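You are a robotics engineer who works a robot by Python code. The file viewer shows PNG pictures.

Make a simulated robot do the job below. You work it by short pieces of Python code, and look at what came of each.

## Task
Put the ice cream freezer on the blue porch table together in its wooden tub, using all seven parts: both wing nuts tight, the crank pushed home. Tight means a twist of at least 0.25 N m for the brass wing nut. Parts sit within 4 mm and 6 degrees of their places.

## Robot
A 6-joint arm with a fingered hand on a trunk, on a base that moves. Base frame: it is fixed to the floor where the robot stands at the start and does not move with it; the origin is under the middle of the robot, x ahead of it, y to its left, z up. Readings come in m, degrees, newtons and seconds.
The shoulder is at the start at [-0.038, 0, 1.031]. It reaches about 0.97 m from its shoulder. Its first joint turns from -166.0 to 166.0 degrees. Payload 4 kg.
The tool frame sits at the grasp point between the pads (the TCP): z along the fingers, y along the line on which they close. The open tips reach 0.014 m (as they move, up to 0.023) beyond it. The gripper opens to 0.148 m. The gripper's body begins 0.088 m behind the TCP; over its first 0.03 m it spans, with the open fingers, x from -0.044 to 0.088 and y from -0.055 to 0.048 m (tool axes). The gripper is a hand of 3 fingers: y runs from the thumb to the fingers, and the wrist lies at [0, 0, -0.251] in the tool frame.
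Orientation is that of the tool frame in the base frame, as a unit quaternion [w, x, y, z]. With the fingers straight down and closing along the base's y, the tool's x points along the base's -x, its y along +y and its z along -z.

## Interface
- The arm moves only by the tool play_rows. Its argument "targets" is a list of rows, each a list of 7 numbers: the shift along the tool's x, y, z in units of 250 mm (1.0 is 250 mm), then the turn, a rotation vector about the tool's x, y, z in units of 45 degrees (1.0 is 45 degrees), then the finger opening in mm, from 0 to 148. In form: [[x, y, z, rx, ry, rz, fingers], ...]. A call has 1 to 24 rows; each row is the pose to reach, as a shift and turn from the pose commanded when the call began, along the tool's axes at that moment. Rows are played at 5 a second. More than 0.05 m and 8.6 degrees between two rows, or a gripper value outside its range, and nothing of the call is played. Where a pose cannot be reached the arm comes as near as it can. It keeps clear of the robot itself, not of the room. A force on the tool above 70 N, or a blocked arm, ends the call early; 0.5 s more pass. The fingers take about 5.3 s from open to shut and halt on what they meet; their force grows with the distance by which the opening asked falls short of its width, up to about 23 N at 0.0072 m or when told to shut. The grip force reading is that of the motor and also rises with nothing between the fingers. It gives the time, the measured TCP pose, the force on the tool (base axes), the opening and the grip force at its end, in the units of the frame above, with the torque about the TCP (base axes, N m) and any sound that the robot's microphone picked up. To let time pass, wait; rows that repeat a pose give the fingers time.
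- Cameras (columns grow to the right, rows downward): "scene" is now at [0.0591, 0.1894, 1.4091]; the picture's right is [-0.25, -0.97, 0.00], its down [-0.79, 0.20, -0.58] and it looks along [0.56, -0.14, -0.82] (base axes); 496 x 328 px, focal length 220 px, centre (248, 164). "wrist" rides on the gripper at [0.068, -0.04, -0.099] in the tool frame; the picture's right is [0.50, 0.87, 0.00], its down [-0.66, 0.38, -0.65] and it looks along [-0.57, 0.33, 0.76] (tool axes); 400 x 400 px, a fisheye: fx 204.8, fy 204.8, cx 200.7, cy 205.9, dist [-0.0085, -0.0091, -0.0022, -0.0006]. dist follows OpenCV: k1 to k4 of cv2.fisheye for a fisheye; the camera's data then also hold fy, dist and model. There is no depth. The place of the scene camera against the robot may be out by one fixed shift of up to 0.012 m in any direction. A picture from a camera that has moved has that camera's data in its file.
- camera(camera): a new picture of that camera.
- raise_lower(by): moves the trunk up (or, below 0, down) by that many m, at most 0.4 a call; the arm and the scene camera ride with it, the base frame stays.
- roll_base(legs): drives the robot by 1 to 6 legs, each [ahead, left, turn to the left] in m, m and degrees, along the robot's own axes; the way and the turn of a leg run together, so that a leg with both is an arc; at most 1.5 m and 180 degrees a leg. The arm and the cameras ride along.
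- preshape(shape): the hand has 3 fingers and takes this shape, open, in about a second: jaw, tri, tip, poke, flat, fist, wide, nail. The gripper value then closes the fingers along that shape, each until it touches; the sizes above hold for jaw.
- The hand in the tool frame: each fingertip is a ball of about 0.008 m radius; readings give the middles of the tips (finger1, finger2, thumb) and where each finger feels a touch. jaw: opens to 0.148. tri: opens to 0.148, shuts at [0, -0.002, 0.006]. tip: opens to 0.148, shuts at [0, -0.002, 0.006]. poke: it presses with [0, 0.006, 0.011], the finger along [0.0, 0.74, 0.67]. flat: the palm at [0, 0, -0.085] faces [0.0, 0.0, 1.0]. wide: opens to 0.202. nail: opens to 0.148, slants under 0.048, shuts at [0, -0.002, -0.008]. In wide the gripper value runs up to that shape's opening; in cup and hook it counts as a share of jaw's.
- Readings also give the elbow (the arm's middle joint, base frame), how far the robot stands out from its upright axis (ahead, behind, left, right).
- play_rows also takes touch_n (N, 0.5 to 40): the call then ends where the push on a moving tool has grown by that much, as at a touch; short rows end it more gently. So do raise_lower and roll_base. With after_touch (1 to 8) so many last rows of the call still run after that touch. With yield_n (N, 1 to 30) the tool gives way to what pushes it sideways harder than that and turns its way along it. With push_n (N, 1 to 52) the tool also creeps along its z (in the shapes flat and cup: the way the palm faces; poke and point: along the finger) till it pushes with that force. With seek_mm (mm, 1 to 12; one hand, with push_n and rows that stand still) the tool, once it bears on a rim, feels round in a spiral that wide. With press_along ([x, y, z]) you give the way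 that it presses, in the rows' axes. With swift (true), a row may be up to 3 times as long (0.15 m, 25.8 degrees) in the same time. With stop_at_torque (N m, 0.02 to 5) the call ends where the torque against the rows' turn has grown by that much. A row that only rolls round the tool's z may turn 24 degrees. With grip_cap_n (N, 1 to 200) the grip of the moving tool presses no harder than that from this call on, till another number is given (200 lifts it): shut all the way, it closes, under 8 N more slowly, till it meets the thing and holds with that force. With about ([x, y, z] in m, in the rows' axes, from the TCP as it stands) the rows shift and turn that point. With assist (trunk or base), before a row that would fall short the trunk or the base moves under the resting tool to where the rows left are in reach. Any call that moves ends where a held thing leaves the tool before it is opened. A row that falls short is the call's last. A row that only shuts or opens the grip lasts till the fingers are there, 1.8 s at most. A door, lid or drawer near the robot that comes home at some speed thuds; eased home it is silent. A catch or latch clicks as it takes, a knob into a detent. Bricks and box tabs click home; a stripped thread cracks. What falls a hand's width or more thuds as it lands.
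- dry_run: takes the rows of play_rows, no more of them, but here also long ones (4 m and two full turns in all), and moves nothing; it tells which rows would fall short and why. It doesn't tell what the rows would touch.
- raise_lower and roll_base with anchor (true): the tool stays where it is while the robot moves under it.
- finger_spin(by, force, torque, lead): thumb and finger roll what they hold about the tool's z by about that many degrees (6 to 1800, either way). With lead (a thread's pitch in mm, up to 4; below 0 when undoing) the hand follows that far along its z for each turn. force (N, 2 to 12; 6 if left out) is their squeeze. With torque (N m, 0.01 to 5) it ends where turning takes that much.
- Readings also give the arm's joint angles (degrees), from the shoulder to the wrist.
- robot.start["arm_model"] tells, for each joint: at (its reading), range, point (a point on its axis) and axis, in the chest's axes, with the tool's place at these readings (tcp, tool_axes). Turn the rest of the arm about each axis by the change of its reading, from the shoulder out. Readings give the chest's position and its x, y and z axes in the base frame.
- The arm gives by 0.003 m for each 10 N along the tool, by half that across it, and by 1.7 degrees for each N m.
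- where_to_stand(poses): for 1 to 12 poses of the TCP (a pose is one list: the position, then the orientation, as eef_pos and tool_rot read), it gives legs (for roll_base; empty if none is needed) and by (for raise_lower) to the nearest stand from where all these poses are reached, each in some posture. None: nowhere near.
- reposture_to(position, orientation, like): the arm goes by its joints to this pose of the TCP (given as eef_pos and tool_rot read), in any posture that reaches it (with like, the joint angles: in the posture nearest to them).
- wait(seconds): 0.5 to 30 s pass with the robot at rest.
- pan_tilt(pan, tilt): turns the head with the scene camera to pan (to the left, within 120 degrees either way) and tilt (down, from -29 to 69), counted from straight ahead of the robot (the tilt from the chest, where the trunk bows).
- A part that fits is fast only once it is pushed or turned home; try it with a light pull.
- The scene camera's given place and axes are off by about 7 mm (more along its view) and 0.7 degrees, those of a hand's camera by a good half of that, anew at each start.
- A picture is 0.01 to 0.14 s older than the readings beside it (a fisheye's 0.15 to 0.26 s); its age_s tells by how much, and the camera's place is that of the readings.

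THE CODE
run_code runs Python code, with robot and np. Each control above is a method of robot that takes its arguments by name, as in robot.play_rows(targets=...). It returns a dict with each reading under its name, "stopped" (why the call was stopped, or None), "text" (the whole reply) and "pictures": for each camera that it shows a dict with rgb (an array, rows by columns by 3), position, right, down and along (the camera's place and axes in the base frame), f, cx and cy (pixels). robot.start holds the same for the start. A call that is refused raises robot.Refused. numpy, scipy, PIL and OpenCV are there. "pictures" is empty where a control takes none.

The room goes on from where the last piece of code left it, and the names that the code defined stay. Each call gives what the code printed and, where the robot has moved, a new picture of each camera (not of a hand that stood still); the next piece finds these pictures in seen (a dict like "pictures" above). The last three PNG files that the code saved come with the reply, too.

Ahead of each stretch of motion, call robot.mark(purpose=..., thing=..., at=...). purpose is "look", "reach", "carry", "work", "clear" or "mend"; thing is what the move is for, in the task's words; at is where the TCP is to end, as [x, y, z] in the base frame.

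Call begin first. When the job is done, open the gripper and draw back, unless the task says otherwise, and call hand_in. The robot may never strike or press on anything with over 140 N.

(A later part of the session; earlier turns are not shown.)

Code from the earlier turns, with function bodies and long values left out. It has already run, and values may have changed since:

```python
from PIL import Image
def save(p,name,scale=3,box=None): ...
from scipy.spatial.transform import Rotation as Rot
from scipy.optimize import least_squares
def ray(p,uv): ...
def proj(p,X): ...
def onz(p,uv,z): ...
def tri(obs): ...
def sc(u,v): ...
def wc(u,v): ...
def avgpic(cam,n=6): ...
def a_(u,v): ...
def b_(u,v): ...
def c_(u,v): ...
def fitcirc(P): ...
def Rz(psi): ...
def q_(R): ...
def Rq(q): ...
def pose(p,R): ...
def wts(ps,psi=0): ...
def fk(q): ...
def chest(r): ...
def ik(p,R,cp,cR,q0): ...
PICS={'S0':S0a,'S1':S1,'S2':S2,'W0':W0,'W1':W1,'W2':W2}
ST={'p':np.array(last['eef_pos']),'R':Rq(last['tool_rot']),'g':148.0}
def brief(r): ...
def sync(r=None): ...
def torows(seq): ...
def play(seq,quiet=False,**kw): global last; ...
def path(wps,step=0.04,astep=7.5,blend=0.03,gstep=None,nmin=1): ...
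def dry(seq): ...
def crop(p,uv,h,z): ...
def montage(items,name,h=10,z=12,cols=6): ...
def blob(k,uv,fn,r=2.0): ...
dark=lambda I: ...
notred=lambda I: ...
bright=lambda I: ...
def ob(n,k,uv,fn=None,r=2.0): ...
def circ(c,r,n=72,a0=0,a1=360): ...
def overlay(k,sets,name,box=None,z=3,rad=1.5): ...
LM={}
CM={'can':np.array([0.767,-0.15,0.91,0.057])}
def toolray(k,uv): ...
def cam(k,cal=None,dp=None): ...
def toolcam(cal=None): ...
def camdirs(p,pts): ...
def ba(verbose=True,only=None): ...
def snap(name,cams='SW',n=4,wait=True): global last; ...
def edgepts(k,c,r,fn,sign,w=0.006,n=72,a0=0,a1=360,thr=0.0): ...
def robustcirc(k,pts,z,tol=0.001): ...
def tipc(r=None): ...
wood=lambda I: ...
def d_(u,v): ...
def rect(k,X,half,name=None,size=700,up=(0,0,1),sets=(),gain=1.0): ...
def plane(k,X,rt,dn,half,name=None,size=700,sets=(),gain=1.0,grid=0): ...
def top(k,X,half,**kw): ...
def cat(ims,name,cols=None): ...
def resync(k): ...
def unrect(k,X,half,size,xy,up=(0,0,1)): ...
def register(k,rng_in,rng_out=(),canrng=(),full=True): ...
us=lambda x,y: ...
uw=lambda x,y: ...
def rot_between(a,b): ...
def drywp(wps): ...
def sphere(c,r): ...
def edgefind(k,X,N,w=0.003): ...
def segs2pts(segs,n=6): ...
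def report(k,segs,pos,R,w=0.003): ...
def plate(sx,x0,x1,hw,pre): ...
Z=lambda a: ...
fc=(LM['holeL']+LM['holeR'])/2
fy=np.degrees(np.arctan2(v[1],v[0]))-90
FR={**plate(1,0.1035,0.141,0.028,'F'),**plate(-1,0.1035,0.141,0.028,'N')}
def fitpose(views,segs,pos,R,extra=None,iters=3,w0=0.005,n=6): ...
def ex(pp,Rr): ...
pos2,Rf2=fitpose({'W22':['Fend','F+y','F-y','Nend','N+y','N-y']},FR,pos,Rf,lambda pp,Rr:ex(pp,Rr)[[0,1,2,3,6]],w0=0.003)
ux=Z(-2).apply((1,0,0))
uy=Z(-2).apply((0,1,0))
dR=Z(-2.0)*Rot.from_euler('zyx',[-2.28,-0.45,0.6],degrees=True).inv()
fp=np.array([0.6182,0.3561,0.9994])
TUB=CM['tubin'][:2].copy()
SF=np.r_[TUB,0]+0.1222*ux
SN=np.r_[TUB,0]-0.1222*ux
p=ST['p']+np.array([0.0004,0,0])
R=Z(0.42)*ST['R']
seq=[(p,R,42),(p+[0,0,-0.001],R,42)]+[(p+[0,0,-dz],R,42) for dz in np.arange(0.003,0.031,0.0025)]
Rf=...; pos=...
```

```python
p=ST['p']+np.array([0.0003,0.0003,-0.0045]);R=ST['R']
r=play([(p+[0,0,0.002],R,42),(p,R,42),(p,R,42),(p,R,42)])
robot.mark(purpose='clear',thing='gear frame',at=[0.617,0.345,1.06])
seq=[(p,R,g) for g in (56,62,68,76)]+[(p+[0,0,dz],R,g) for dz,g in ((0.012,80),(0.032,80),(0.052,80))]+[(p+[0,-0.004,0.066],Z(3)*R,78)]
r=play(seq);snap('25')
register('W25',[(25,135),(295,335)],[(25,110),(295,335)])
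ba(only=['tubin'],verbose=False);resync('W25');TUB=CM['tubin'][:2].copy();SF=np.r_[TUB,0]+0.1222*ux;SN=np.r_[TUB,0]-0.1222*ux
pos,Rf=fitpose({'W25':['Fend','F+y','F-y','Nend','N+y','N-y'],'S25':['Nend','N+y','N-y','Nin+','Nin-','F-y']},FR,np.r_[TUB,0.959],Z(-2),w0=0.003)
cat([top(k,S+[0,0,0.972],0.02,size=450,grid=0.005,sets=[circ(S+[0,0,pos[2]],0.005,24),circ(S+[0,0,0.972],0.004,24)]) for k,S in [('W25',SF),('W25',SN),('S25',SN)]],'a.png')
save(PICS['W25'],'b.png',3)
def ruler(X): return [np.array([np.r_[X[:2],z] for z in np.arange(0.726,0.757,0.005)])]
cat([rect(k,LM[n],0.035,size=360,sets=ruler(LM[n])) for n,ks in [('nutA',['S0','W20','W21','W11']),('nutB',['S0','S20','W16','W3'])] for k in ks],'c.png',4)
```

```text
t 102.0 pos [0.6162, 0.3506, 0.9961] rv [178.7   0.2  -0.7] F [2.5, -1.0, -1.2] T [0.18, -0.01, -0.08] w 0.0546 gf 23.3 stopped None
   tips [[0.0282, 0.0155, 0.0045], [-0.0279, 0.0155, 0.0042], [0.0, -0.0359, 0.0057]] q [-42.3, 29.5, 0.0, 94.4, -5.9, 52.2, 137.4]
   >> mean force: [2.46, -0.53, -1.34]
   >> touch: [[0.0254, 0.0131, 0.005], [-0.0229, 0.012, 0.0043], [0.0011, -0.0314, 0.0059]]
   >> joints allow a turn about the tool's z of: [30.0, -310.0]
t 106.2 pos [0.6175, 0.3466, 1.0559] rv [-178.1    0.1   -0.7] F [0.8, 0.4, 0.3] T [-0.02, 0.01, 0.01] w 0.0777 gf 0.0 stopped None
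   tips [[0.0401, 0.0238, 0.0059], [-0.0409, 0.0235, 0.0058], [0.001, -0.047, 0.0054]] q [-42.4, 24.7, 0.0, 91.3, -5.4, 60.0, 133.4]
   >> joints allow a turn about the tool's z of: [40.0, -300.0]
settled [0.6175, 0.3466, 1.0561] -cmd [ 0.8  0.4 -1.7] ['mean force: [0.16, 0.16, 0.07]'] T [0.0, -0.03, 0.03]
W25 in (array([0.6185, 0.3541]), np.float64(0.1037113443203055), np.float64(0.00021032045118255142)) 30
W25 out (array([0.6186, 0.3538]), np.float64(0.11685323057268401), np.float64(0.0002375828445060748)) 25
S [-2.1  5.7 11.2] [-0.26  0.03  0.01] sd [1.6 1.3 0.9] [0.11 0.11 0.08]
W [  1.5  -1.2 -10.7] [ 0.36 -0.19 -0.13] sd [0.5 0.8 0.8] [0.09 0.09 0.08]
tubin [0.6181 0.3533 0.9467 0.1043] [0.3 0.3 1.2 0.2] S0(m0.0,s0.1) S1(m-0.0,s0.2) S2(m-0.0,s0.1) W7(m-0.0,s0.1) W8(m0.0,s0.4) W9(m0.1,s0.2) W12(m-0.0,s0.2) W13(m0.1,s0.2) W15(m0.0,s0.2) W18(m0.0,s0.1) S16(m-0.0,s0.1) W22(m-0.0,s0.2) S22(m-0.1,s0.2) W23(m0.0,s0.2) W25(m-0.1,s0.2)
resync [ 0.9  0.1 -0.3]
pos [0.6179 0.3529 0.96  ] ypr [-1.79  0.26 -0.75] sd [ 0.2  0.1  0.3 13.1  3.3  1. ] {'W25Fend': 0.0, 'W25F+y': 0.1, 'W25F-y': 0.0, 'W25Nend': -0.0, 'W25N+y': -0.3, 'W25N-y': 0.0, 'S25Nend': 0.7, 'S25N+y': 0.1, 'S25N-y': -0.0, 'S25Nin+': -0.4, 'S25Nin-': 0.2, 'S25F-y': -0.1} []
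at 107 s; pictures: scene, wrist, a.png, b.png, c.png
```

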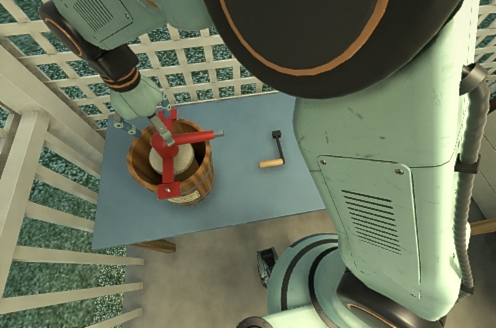

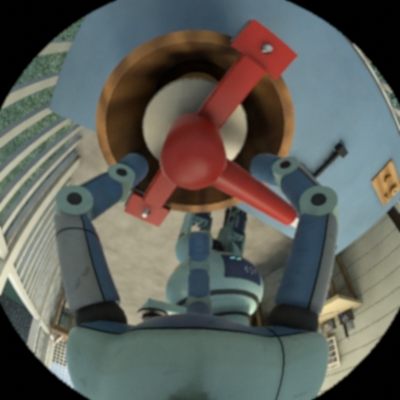

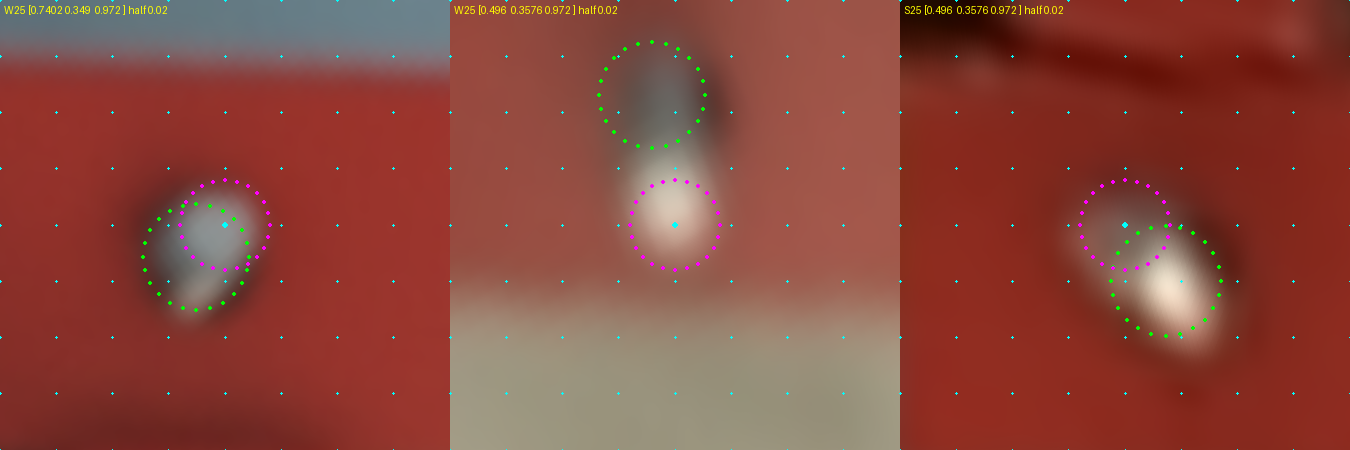

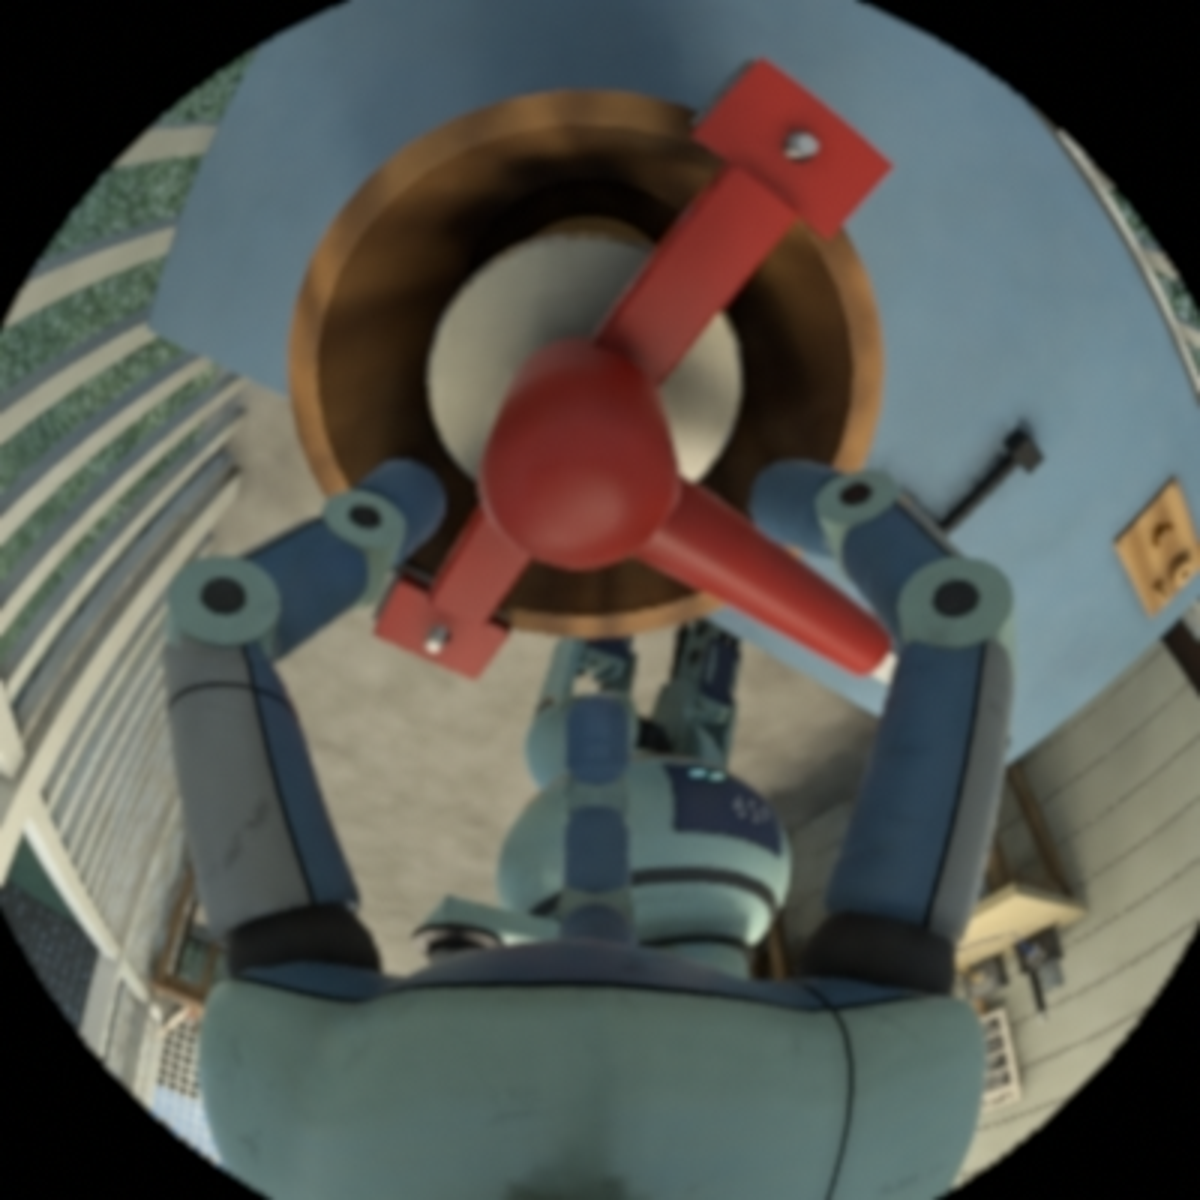

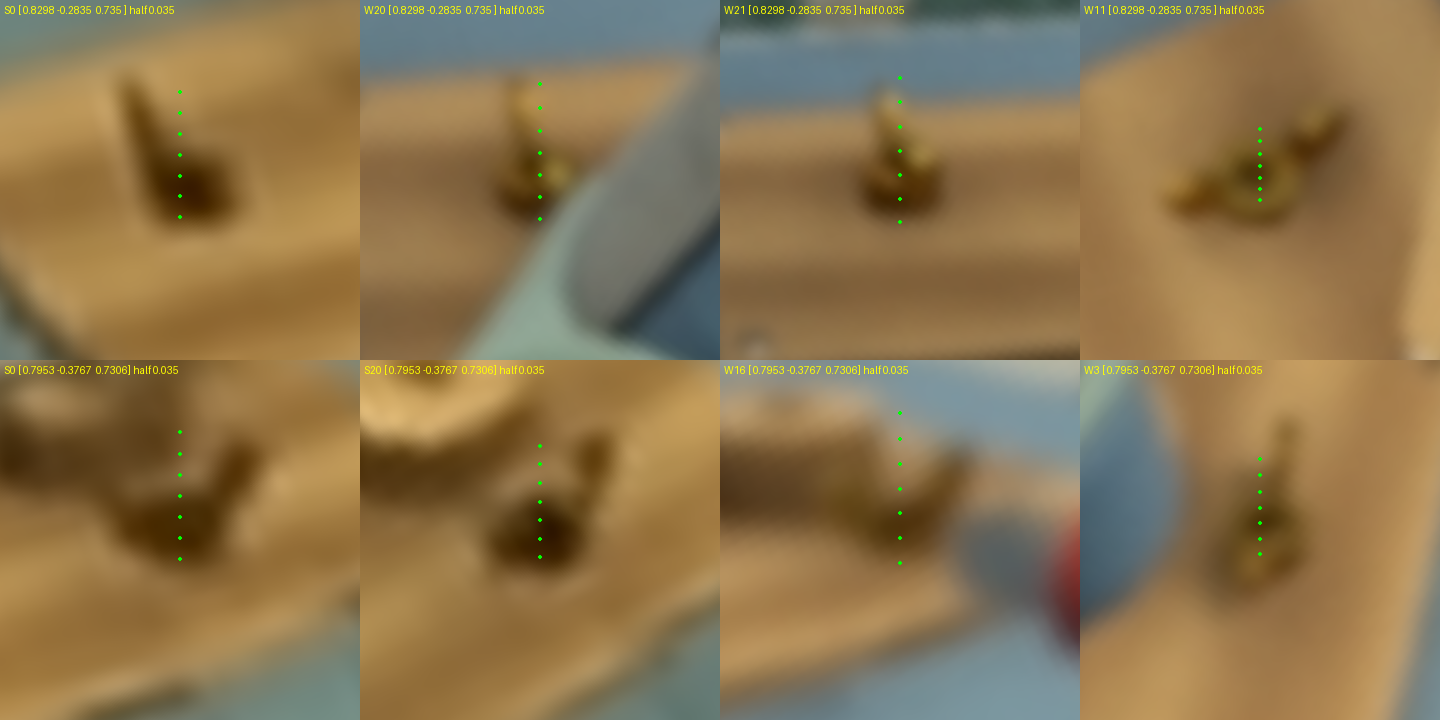

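```python
nA=LM['nutA'].copy()
robot.mark(purpose='reach',thing='wing nut',at=[nA[0],nA[1],0.741])
seq=path([((0.66,0.12,1.055),Rz(-125),66),((0.80,-0.22,0.87),Rz(-25),46),((nA[0],nA[1],0.80),Rz(-2),42),((nA[0],nA[1],0.765),Rz(-2),42)],blend=0.015,astep=8.2)
d=dry(seq)
if 'every row' in d['text']:
    r=play(seq);snap('26')
    overlay('W26',[np.array([LM[n] for n in ['nutA','nutB','bFL','bBL','bFR']])],'a.png')
    cat([rect('W26',LM[n],0.035,size=600,sets=ruler(LM[n])) for n in ['nutA','nutB']],'b.png')
    save(PICS['S26'],'c.png',8,(110,85,245,215))
```

```text
dry: every row is in reach
fingertips at the last pose, as now bent (base frame): [[0.791, -0.256, 0.757], [0.872, -0.259, 0.757], [0.829, -0.329, 0.757]]
t 112.1 pos [0.8302, -0.2806, 0.7637] rv [-1.9  0.1 -0.1] F [0.0, 0.2, -0.7] T [0.01, -0.01, 0.03] w 0.0407 gf 0.1 stopped None
   tips [[0.0249, 0.0148, 0.0059], [-0.0249, 0.0151, 0.0063], [-0.0003, -0.03, 0.0059]] q [24.3, 71.7, 0.0, 48.9, 3.2, 53.7, -113.8]
   >> joints allow a turn about the tool's z of: [280.0, -50.0]
settled [0.8304, -0.2807, 0.7636] -cmd [ 0.6  2.8 -1.4] ['mean force: [-0.38, 0.58, 0.15]'] T [-0.01, -0.01, 0.01]
at 113 s; pictures: scene, wrist, a.png, b.png, c.png
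```

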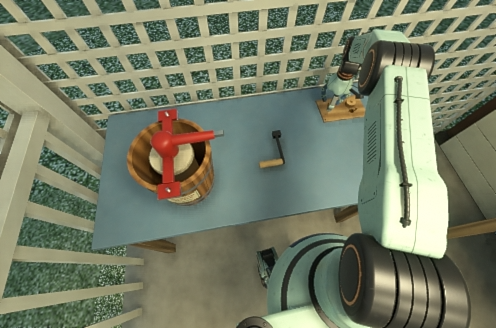

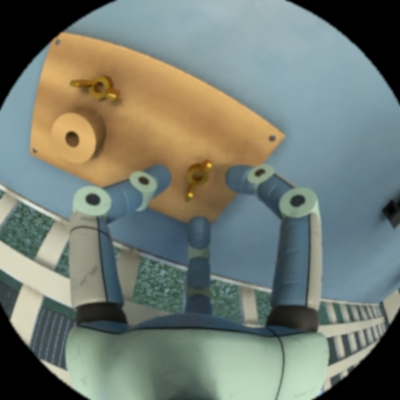

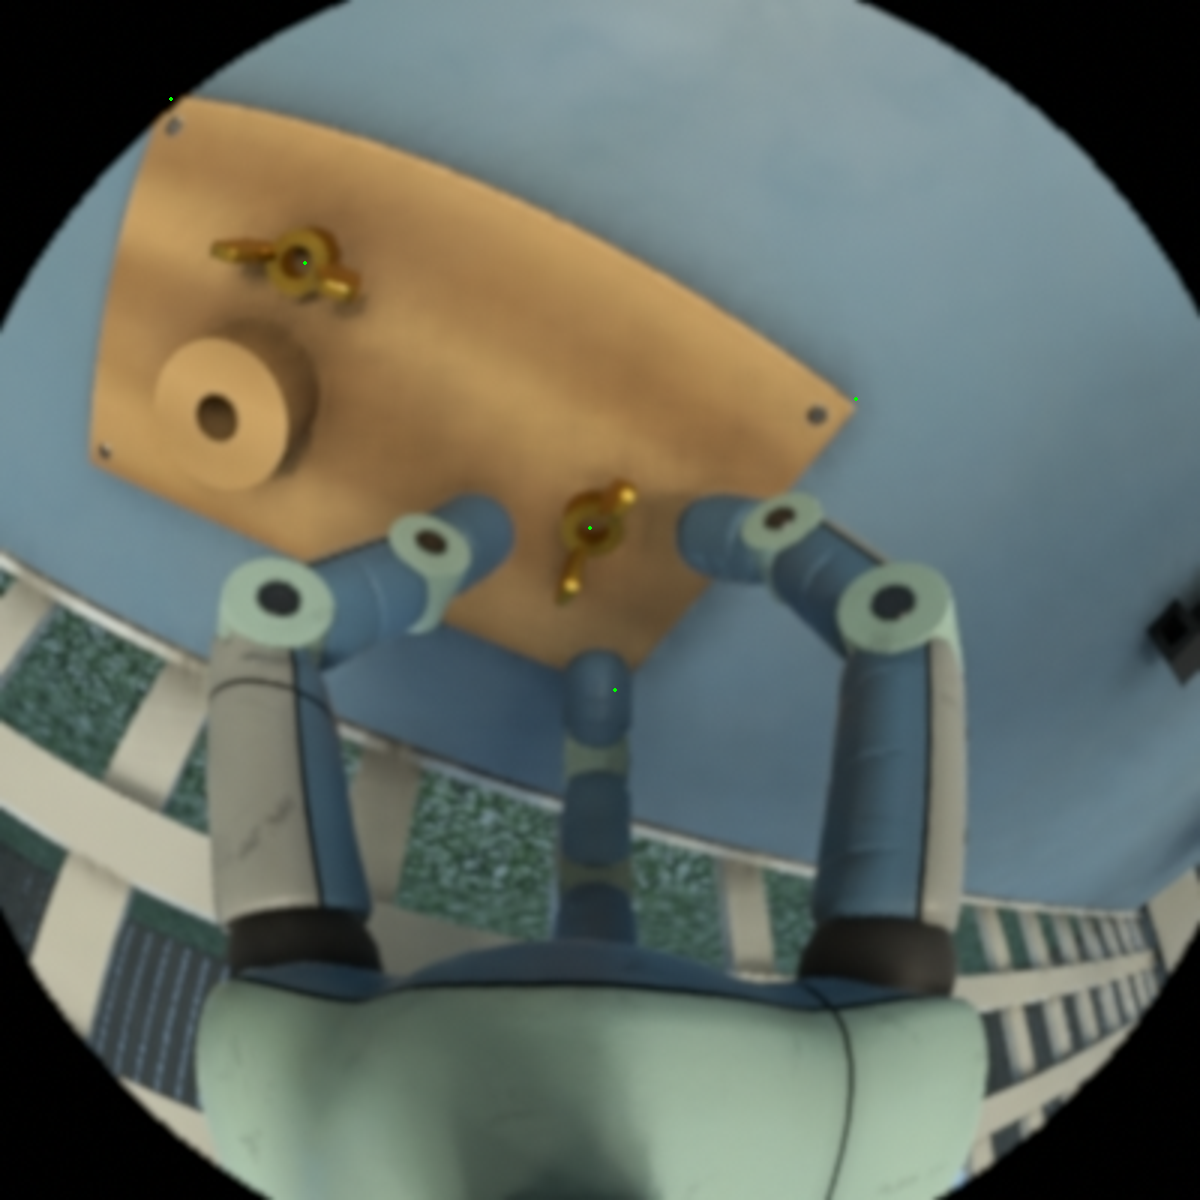

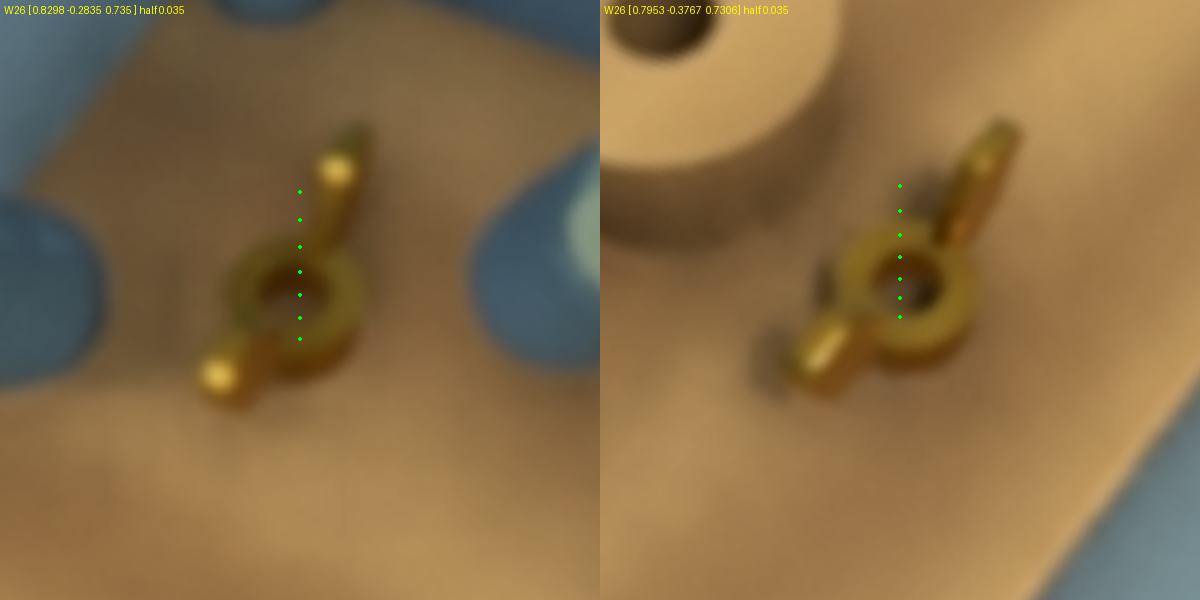

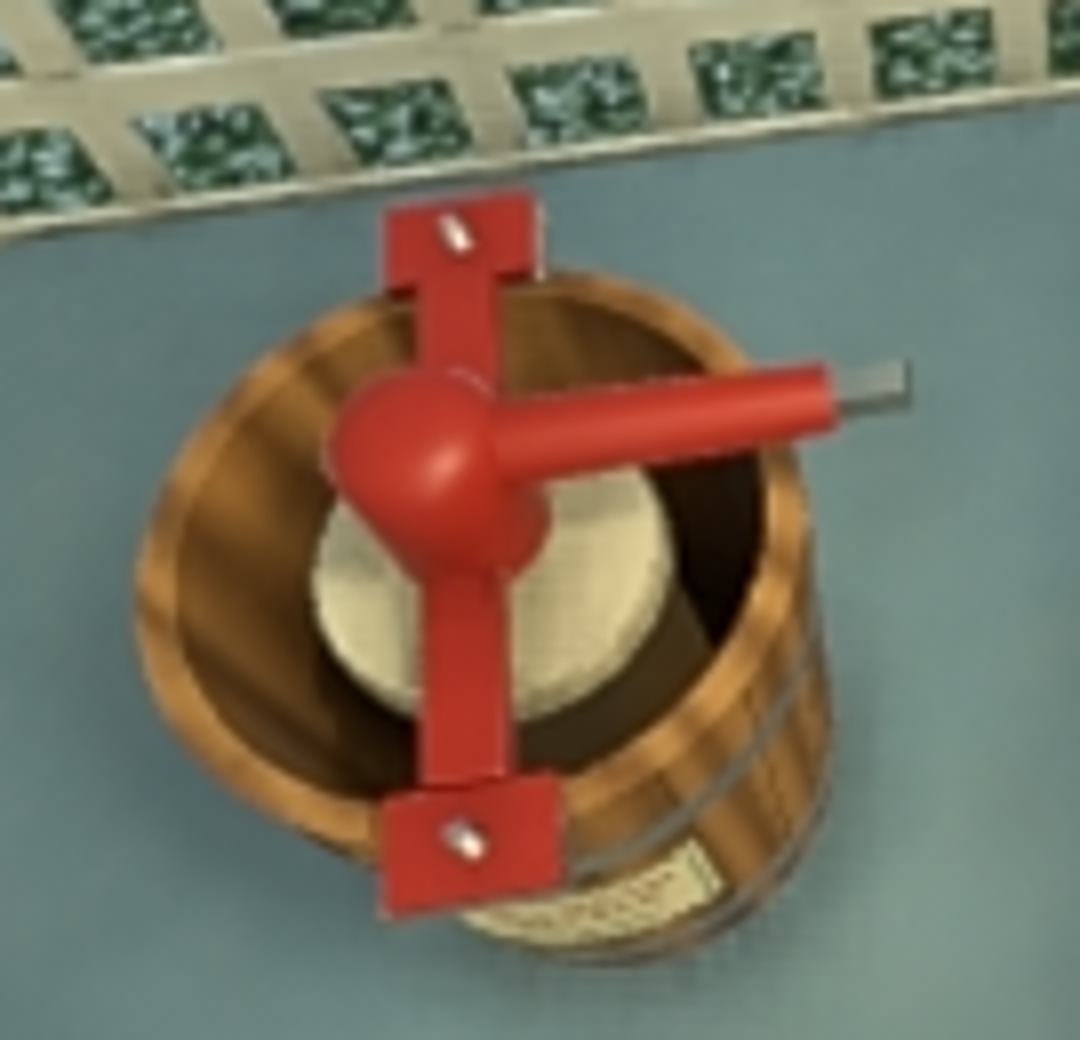

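```python
ob('nutA','W26',wc(592,526.5));ob('nutB','W26',wc(297,264));ob('bFL','W26',wc(858,406));ob('nutA','W11',(100+773/5,80+322/5));ob('nutB','W11',(100+583/5,80+90/5));ob('bFL','W11',(100+970/5,80+237/5))
ba(only=['nutA','nutB','bFL','bFR','bBL','tubin']);resync('W26')
nA=LM['nutA'].copy();nB=LM['nutB'].copy()
def onplane(k,uv,X,n):
    p=cam(k);d=ray(p,uv);return p['position']+d*((np.array(X)-p['position'])@n)/(d@n)
for uv in [(627,496),(571,585),(562,603),(635,500)]: print((onplane('W26',wc(*uv),nA,uy)-nA)*1000)
print(tri([(cam('W26'),wc(627,496)),(cam('W11'),(100+807/5,80+292/5)),(cam('W21'),unrect('W21',(0.8298,-0.2835,0.735),0.035,360,(200,156)))]))
print(tri([(cam('W26'),wc(571,585)),(cam('W11'),(100+757/5,80+367/5)),(cam('W21'),unrect('W21',(0.8298,-0.2835,0.735),0.035,360,(167,103)))]))
cat([plane('W26',nA,ux,(0,0,-1),0.03,size=500,grid=0.005),plane('W26',nB,-uy,(0,0,-1),0.03,size=500,grid=0.005),plane('W11',nA,ux,(0,0,-1),0.03,size=500,grid=0.005),plane('W16',nB,-uy,(0,0,-1),0.03,size=500,grid=0.005),plane('S0',nB,-uy,(0,0,-1),0.03,size=500,grid=0.005),top('W26',nA,0.03,size=500,grid=0.005)],'a.png',3)
rect('W26',LM['hub'],0.04,'b.png',500,gain=2)
```

```text
S [-2.1  6.  11.3] [-0.23  0.03 -0.01] sd [1.5 1.3 0.9] [0.11 0.1  0.08]
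W [  1.5  -1.3 -10.7] [ 0.33 -0.17 -0.16] sd [0.4 0.8 0.8] [0.08 0.08 0.08]
bFR [ 0.762  -0.4386  0.7264] [1.1 1.2 1.9] S0(0.1,0.4) S1(0.2,-0.2) S2(0.0,0.1) W2(-0.8,-0.1) W3(0.1,-0.5) W4(-0.2,0.5) W10(0.1,-0.1) W20(0.4,-0.4)
bBL [ 0.8868 -0.2444  0.7283] [1.5 0.9 1.8] S0(-0.3,-0.6) S1(-0.7,0.3) W0(0.4,0.5) W1(0.0,0.2) W2(-0.0,0.7) W3(-0.1,0.3) W10(0.5,-0.5) W20(-0.6,0.2) W21(-0.6,-0.1)
bFL [ 0.7663 -0.2401  0.7279] [0.7 0.6 1.4] S0(-0.3,0.1) S1(0.3,0.5) S2(-0.3,0.1) W0(-0.1,0.2) W1(0.5,-0.4) W2(0.6,0.2) W10(-0.1,0.3) W20(0.6,0.4) W22(0.2,-0.6) W21(0.5,0.3) W26(-0.2,-0.6) W11(-0.0,-0.3)
nutB [ 0.7949 -0.3769  0.7335] [0.9 0.9 2.2] W10(-0.0,-0.1) W3(-1.6,1.0) W2(0.3,-0.0) S2(-0.0,-0.0) S0(-0.1,0.2) W26(0.6,0.0) W11(-0.3,0.0)
nutA [ 0.8292 -0.2833  0.7349] [1.  0.7 1.6] W10(0.2,-0.2) W3(0.5,-1.5) W2(-0.6,1.5) S2(-0.0,0.3) S0(-0.1,-0.3) W20(-0.8,0.7) W21(-0.5,-0.4) W26(-0.2,0.5) W11(0.2,-0.2)
tubin [0.6181 0.3533 0.9467 0.1043] [0.3 0.3 1.2 0.2] S0(m0.0,s0.1) S1(m-0.0,s0.2) S2(m-0.0,s0.1) W7(m-0.0,s0.1) W8(m0.0,s0.4) W9(m0.1,s0.2) W12(m-0.0,s0.2) W13(m0.1,s0.2) W15(m0.0,s0.2) W18(m0.0,s0.1) S16(m-0.0,s0.1) W22(m-0.0,s0.2) S22(m-0.1,s0.2) W23(m0.0,s0.2) W25(m-0.1,s0.2)
['S0(-0.1,0.2)', 'S0(-0.1,0.5)', 'S2(-0.2,-0.3)', 'S2(0.3,-0.7)', 'S3(-0.2,0.3)', 'S3(-0.3,-0.7)', 'T(-0.2,2.2)', 'T(1.0,-2.1)', 'T(1.6,2.4)']
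resync [ 0.5  2.8 -1.7]
[-17.1135   0.5976   9.4202]
[ 9.9514 -0.3475 13.0447]
[14.541  -0.5078 15.3058]
[-20.1369   0.7032  15.9184]
(array([ 0.812 , -0.284 ,  0.7463]), [array([-1.5,  0.5]), array([0.7, 0.1]), array([-0.3, -0.2])])
(array([ 0.8422, -0.2833,  0.746 ]), [array([-1.1,  1.4]), array([ 0.4, -0.4]), array([-0.1, -0.3])])
at 113 s; pictures: a.png, b.png
```

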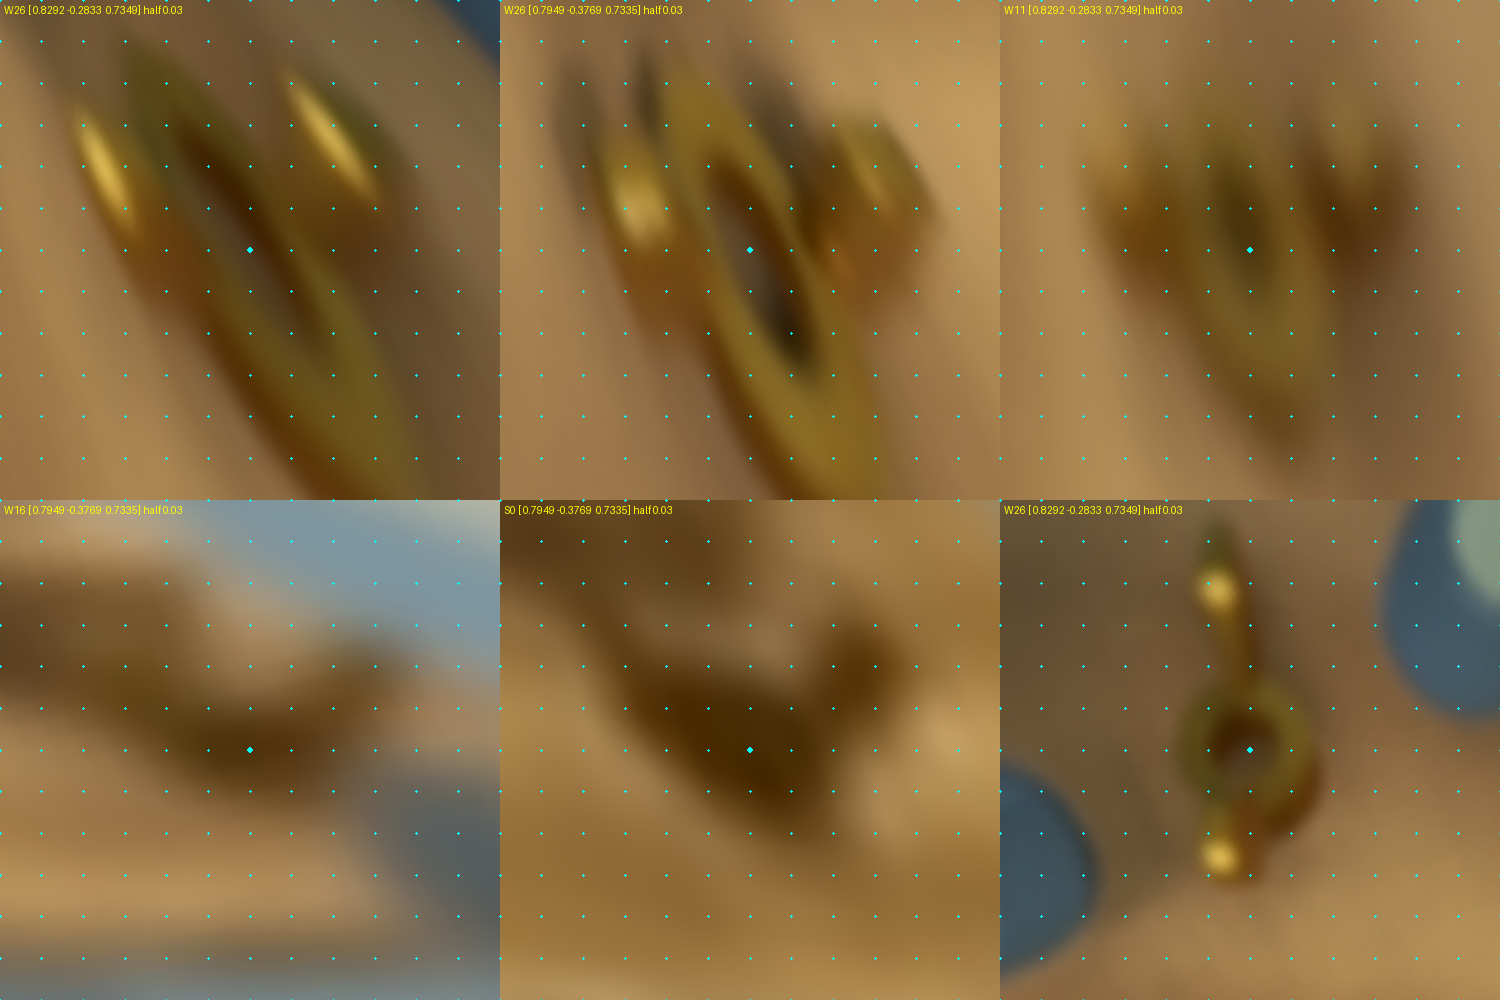

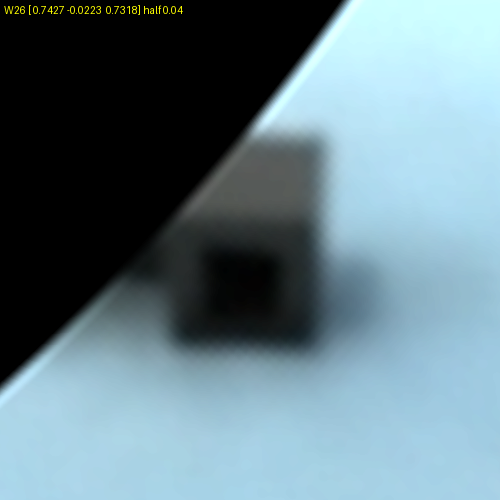

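```python
R=ST['R'];p=np.array([nA[0]+0.0002,nA[1]+0.0028,0.748])
r=play(path([(p,R,31)],step=0.008),quiet=True)
r=play([(p+[0,0,-dz],R,31) for dz in np.arange(0.0015,0.0125,0.0015)],touch_n=2.5);snap('27')
save(PICS['W27'],'a.png',8,(140,130,260,250))
```

```text
t 115.4 pos [0.8292, -0.2811, 0.7435] rv [-1.8  0.1  0.1] F [0.1, 0.2, 0.8] T [-0.01, -0.03, -0.02] w 0.0315 gf 0.1 stopped stopped in row 6: the force on the tool changed by as much as was asked; the commanded pose now lies on the row's line, as far along as the tool got
   tips [[0.0205, 0.0122, 0.0052], [-0.0196, 0.0109, 0.0059], [-0.0002, -0.0231, 0.0063]] q [24.3, 74.4, 0.0, 46.7, 3.3, 53.2, -113.9]
   >> touch: [-, [-0.0191, 0.0104, 0.0147], -]
   >> joints allow a turn about the tool's z of: [280.0, -50.0]
   >> stopped in row 6: the force on the tool changed by as much as was asked; the commanded pose now lies on the row's line, as far along as the tool got
settled [0.8292, -0.2811, 0.7435] -cmd [0. 0. 0.] ['mean force: [0.2, 0.55, 0.27]', 'touch: [-, [-0.0188, 0.011, 0.0149], -]'] T [0.01, 0.02, 0.01]
at 116 s; pictures: scene, wrist, a.png
```

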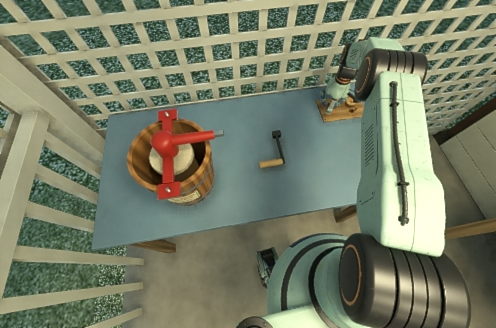

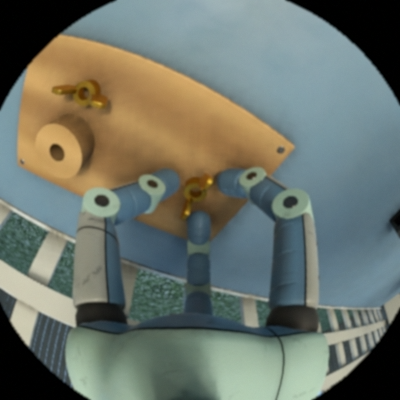

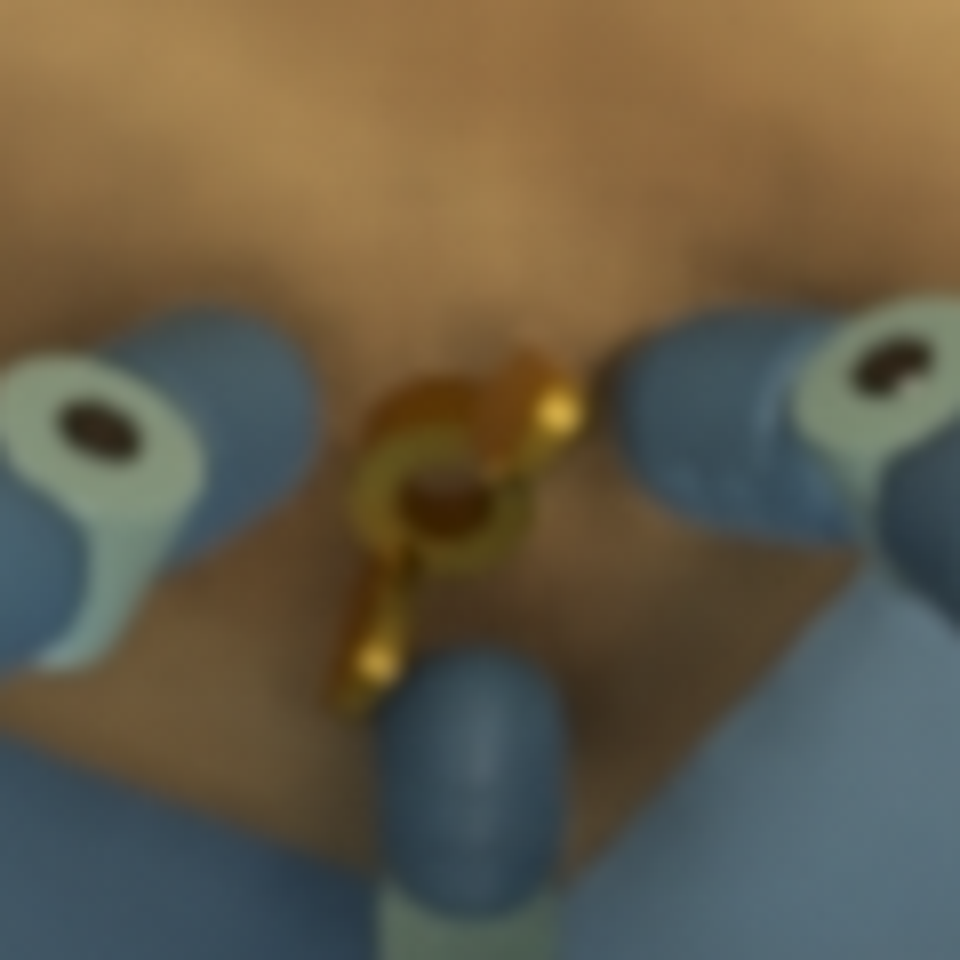

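```python
R=ST['R'];p=ST['p']+[0,0,-0.0008]
r=play([(p,R,g) for g in (24,18,0,0,0)],grip_cap_n=8);snap('28')
save(PICS['W28'],'a.png',8,(140,130,260,250))
```

```text
t 117.7 pos [0.8292, -0.2813, 0.7432] rv [-1.8  0.1  0. ] F [-0.2, 0.1, 1.5] T [-0.01, 0.01, 0.01] w 0.0195 gf 7.9 stopped None
   tips [[0.0109, 0.0075, 0.0029], [-0.0094, 0.0057, 0.0032], [-0.0002, -0.0148, 0.0052]] q [24.3, 74.5, 0.0, 46.6, 3.3, 53.2, -113.9]
   >> mean force: [0.22, -0.47, 0.76]
   >> touch: [[0.0074, 0.0024, 0.0047], [-0.0069, 0.0026, 0.005], [0.0013, -0.0089, 0.0072]]
   >> joints allow a turn about the tool's z of: [280.0, -50.0]
settled [0.8292, -0.2813, 0.7433] -cmd [ 0.  -0.2  0.6] ['mean force: [-0.06, -0.2, 1.68]', 'touch: [[0.0064, 0.0027, 0.0059], [-0.0067, 0.0029, 0.0053], [0.0017, -0.0101, 0.0068]]'] T [0.01, -0.01, 0.03]
at 118 s; pictures: scene, wrist, a.png
```

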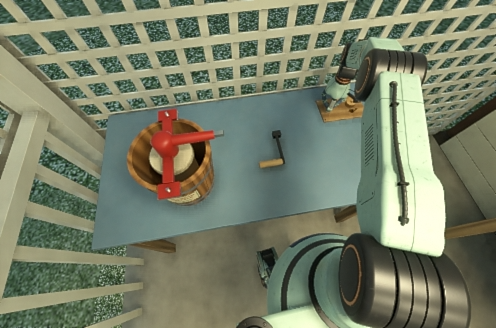

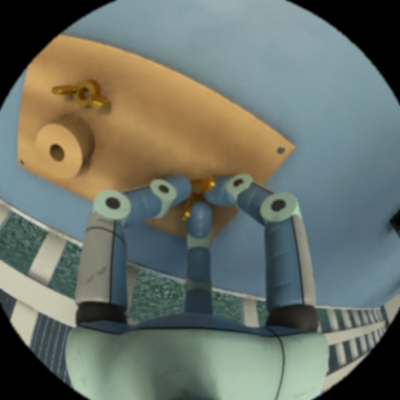

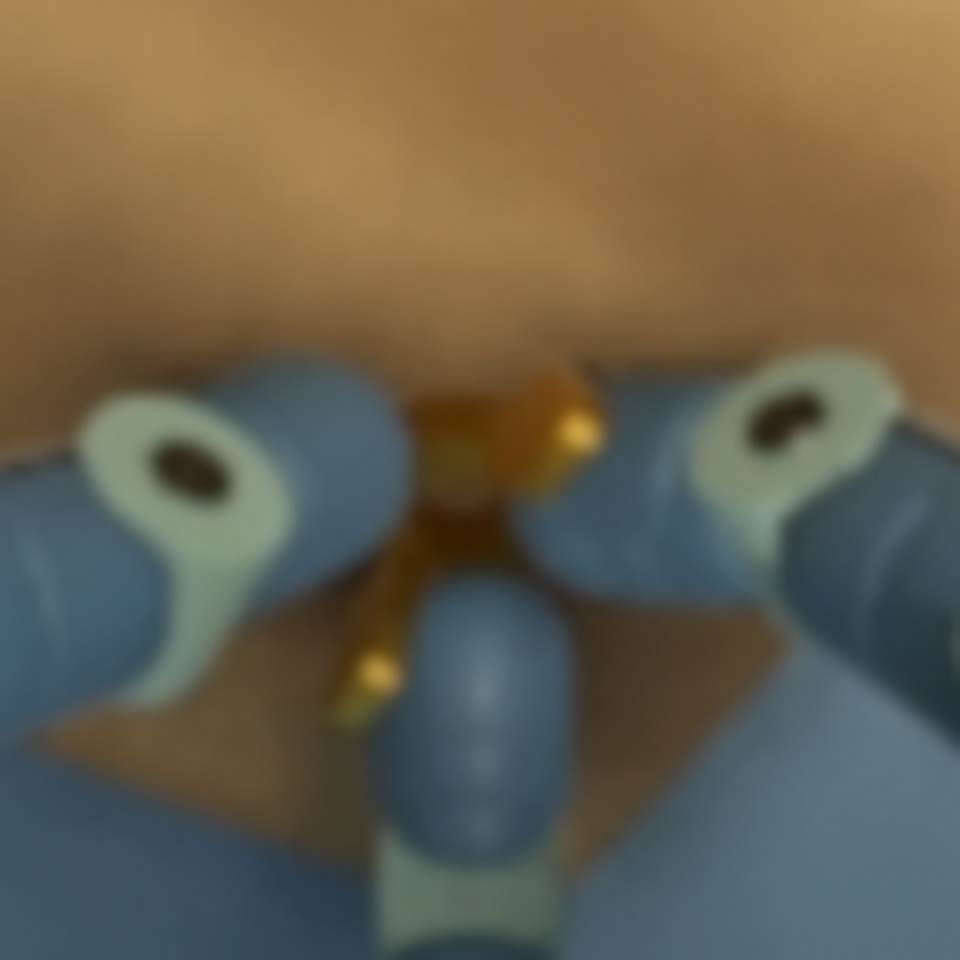

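```python
robot.mark(purpose='carry',thing='wing nut',at=[0.496,0.3576,0.985])
R=ST['R'];p=ST['p']
r=play([(p+[0,0,dz],R,0) for dz in (0.004,0.011,0.019,0.027,0.035)]);snap('29')
cat([Image.fromarray(PICS[k]['rgb']).crop((160,150,240,230)).resize((640,640),Image.BICUBIC) for k in ['W28','W29']],'a.png')
```

```text
t 119.2 pos [0.8305, -0.2821, 0.7659] rv [-1.8  0.1  0. ] F [-0.2, -0.2, 0.8] T [-0.03, -0.01, 0.01] w 0.0068 gf 0.1 stopped stopped in row 4: the held thing left the tool; the commanded pose is now the measured one
   tips [[0.0093, 0.0051, 0.0063], [-0.0104, 0.0048, 0.006], [0.0003, -0.0108, 0.006]] q [24.4, 71.4, 0.0, 49.1, 3.3, 53.8, -114.0]
   >> joints allow a turn about the tool's z of: [280.0, -50.0]
   >> stopped in row 4: the held thing left the tool; the commanded pose is now the measured one
settled [0.8306, -0.2822, 0.7657] -cmd [ 0.1 -0.1 -0.2] ['mean force: [-0.16, -0.3, -0.29]'] T [-0.03, 0.01, 0.01]
at 120 s; pictures: scene, wrist, a.png
```

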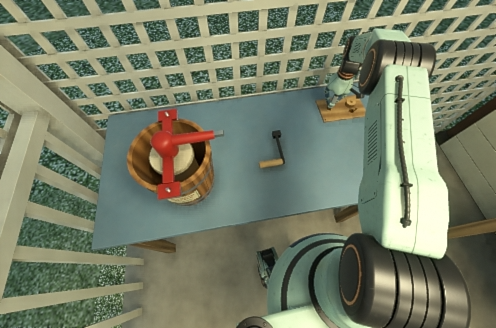

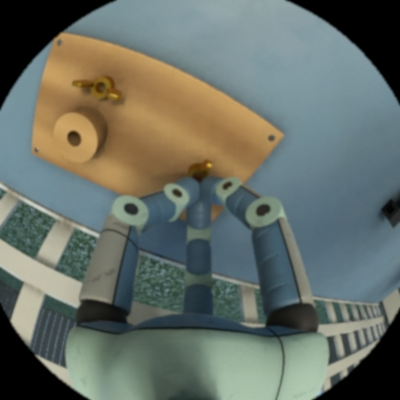

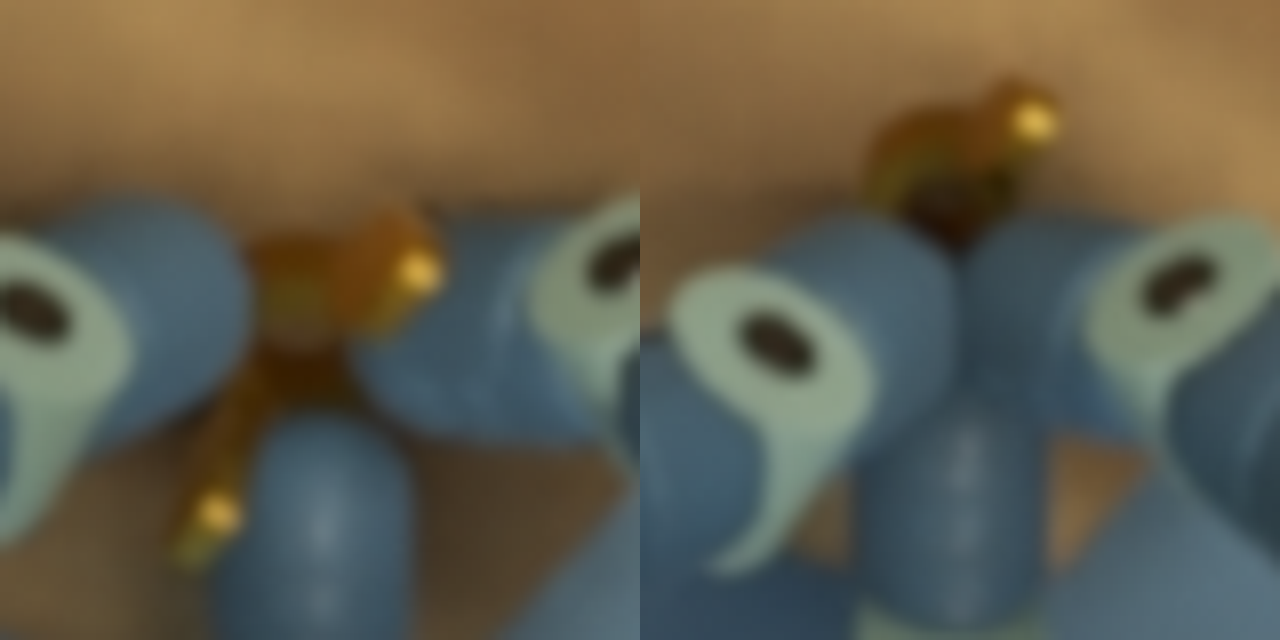

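```python
robot.mark(purpose='mend',thing='wing nut',at=[0.829,-0.281,0.738])
R=ST['R'];p=ST['p']+[-0.001,0.001,0.012]
r=play(path([(p,R,16)],step=0.01),quiet=True)
last=robot.preshape(shape='nail');brief(last);ST['g']=148
r=play([(p,R,100),(p,R,55)]+[(p+[0,0,-dz],R,g) for dz,g in ((0.005,48),(0.012,42),(0.018,36),(0.023,31),(0.025,28),(0.025,28))]);snap('30')
save(PICS['W30'],'a.png',6,(100,110,300,270))
```

```text
t 121.7 pos [0.8284, -0.2797, 0.7781] rv [-1.8  0.1  0.1] F [-0.1, -0.1, 0.0] T [0.01, 0.02, -0.01] w 0.1473 gf 0.0 stopped None
   tips [[0.0706, 0.0398, 0.007], [-0.0687, 0.0399, 0.0071], [-0.0004, -0.0806, 0.0063]] q [24.4, 69.4, 0.0, 51.1, 3.3, 53.7, -114.0]
t 125.6 pos [0.8276, -0.2803, 0.7539] rv [-1.8  0.1  0.1] F [-0.1, 1.0, 0.0] T [-0.03, 0.01, 0.02] w 0.0284 gf 0.0 stopped None
   tips [[0.0176, 0.0102, -0.0098], [-0.0185, 0.0097, -0.0094], [0.0002, -0.0229, -0.0081]] q [24.3, 72.4, 0.0, 49.1, 3.3, 52.8, -114.0]
   >> joints allow a turn about the tool's z of: [280.0, -50.0]
settled [0.8276, -0.2803, 0.7539] -cmd [-1.9  0.8  1. ] ['mean force: [-0.49, -0.1, -0.27]'] T [-0.01, 0.02, 0.01]
at 126 s; pictures: scene, wrist, a.png
```

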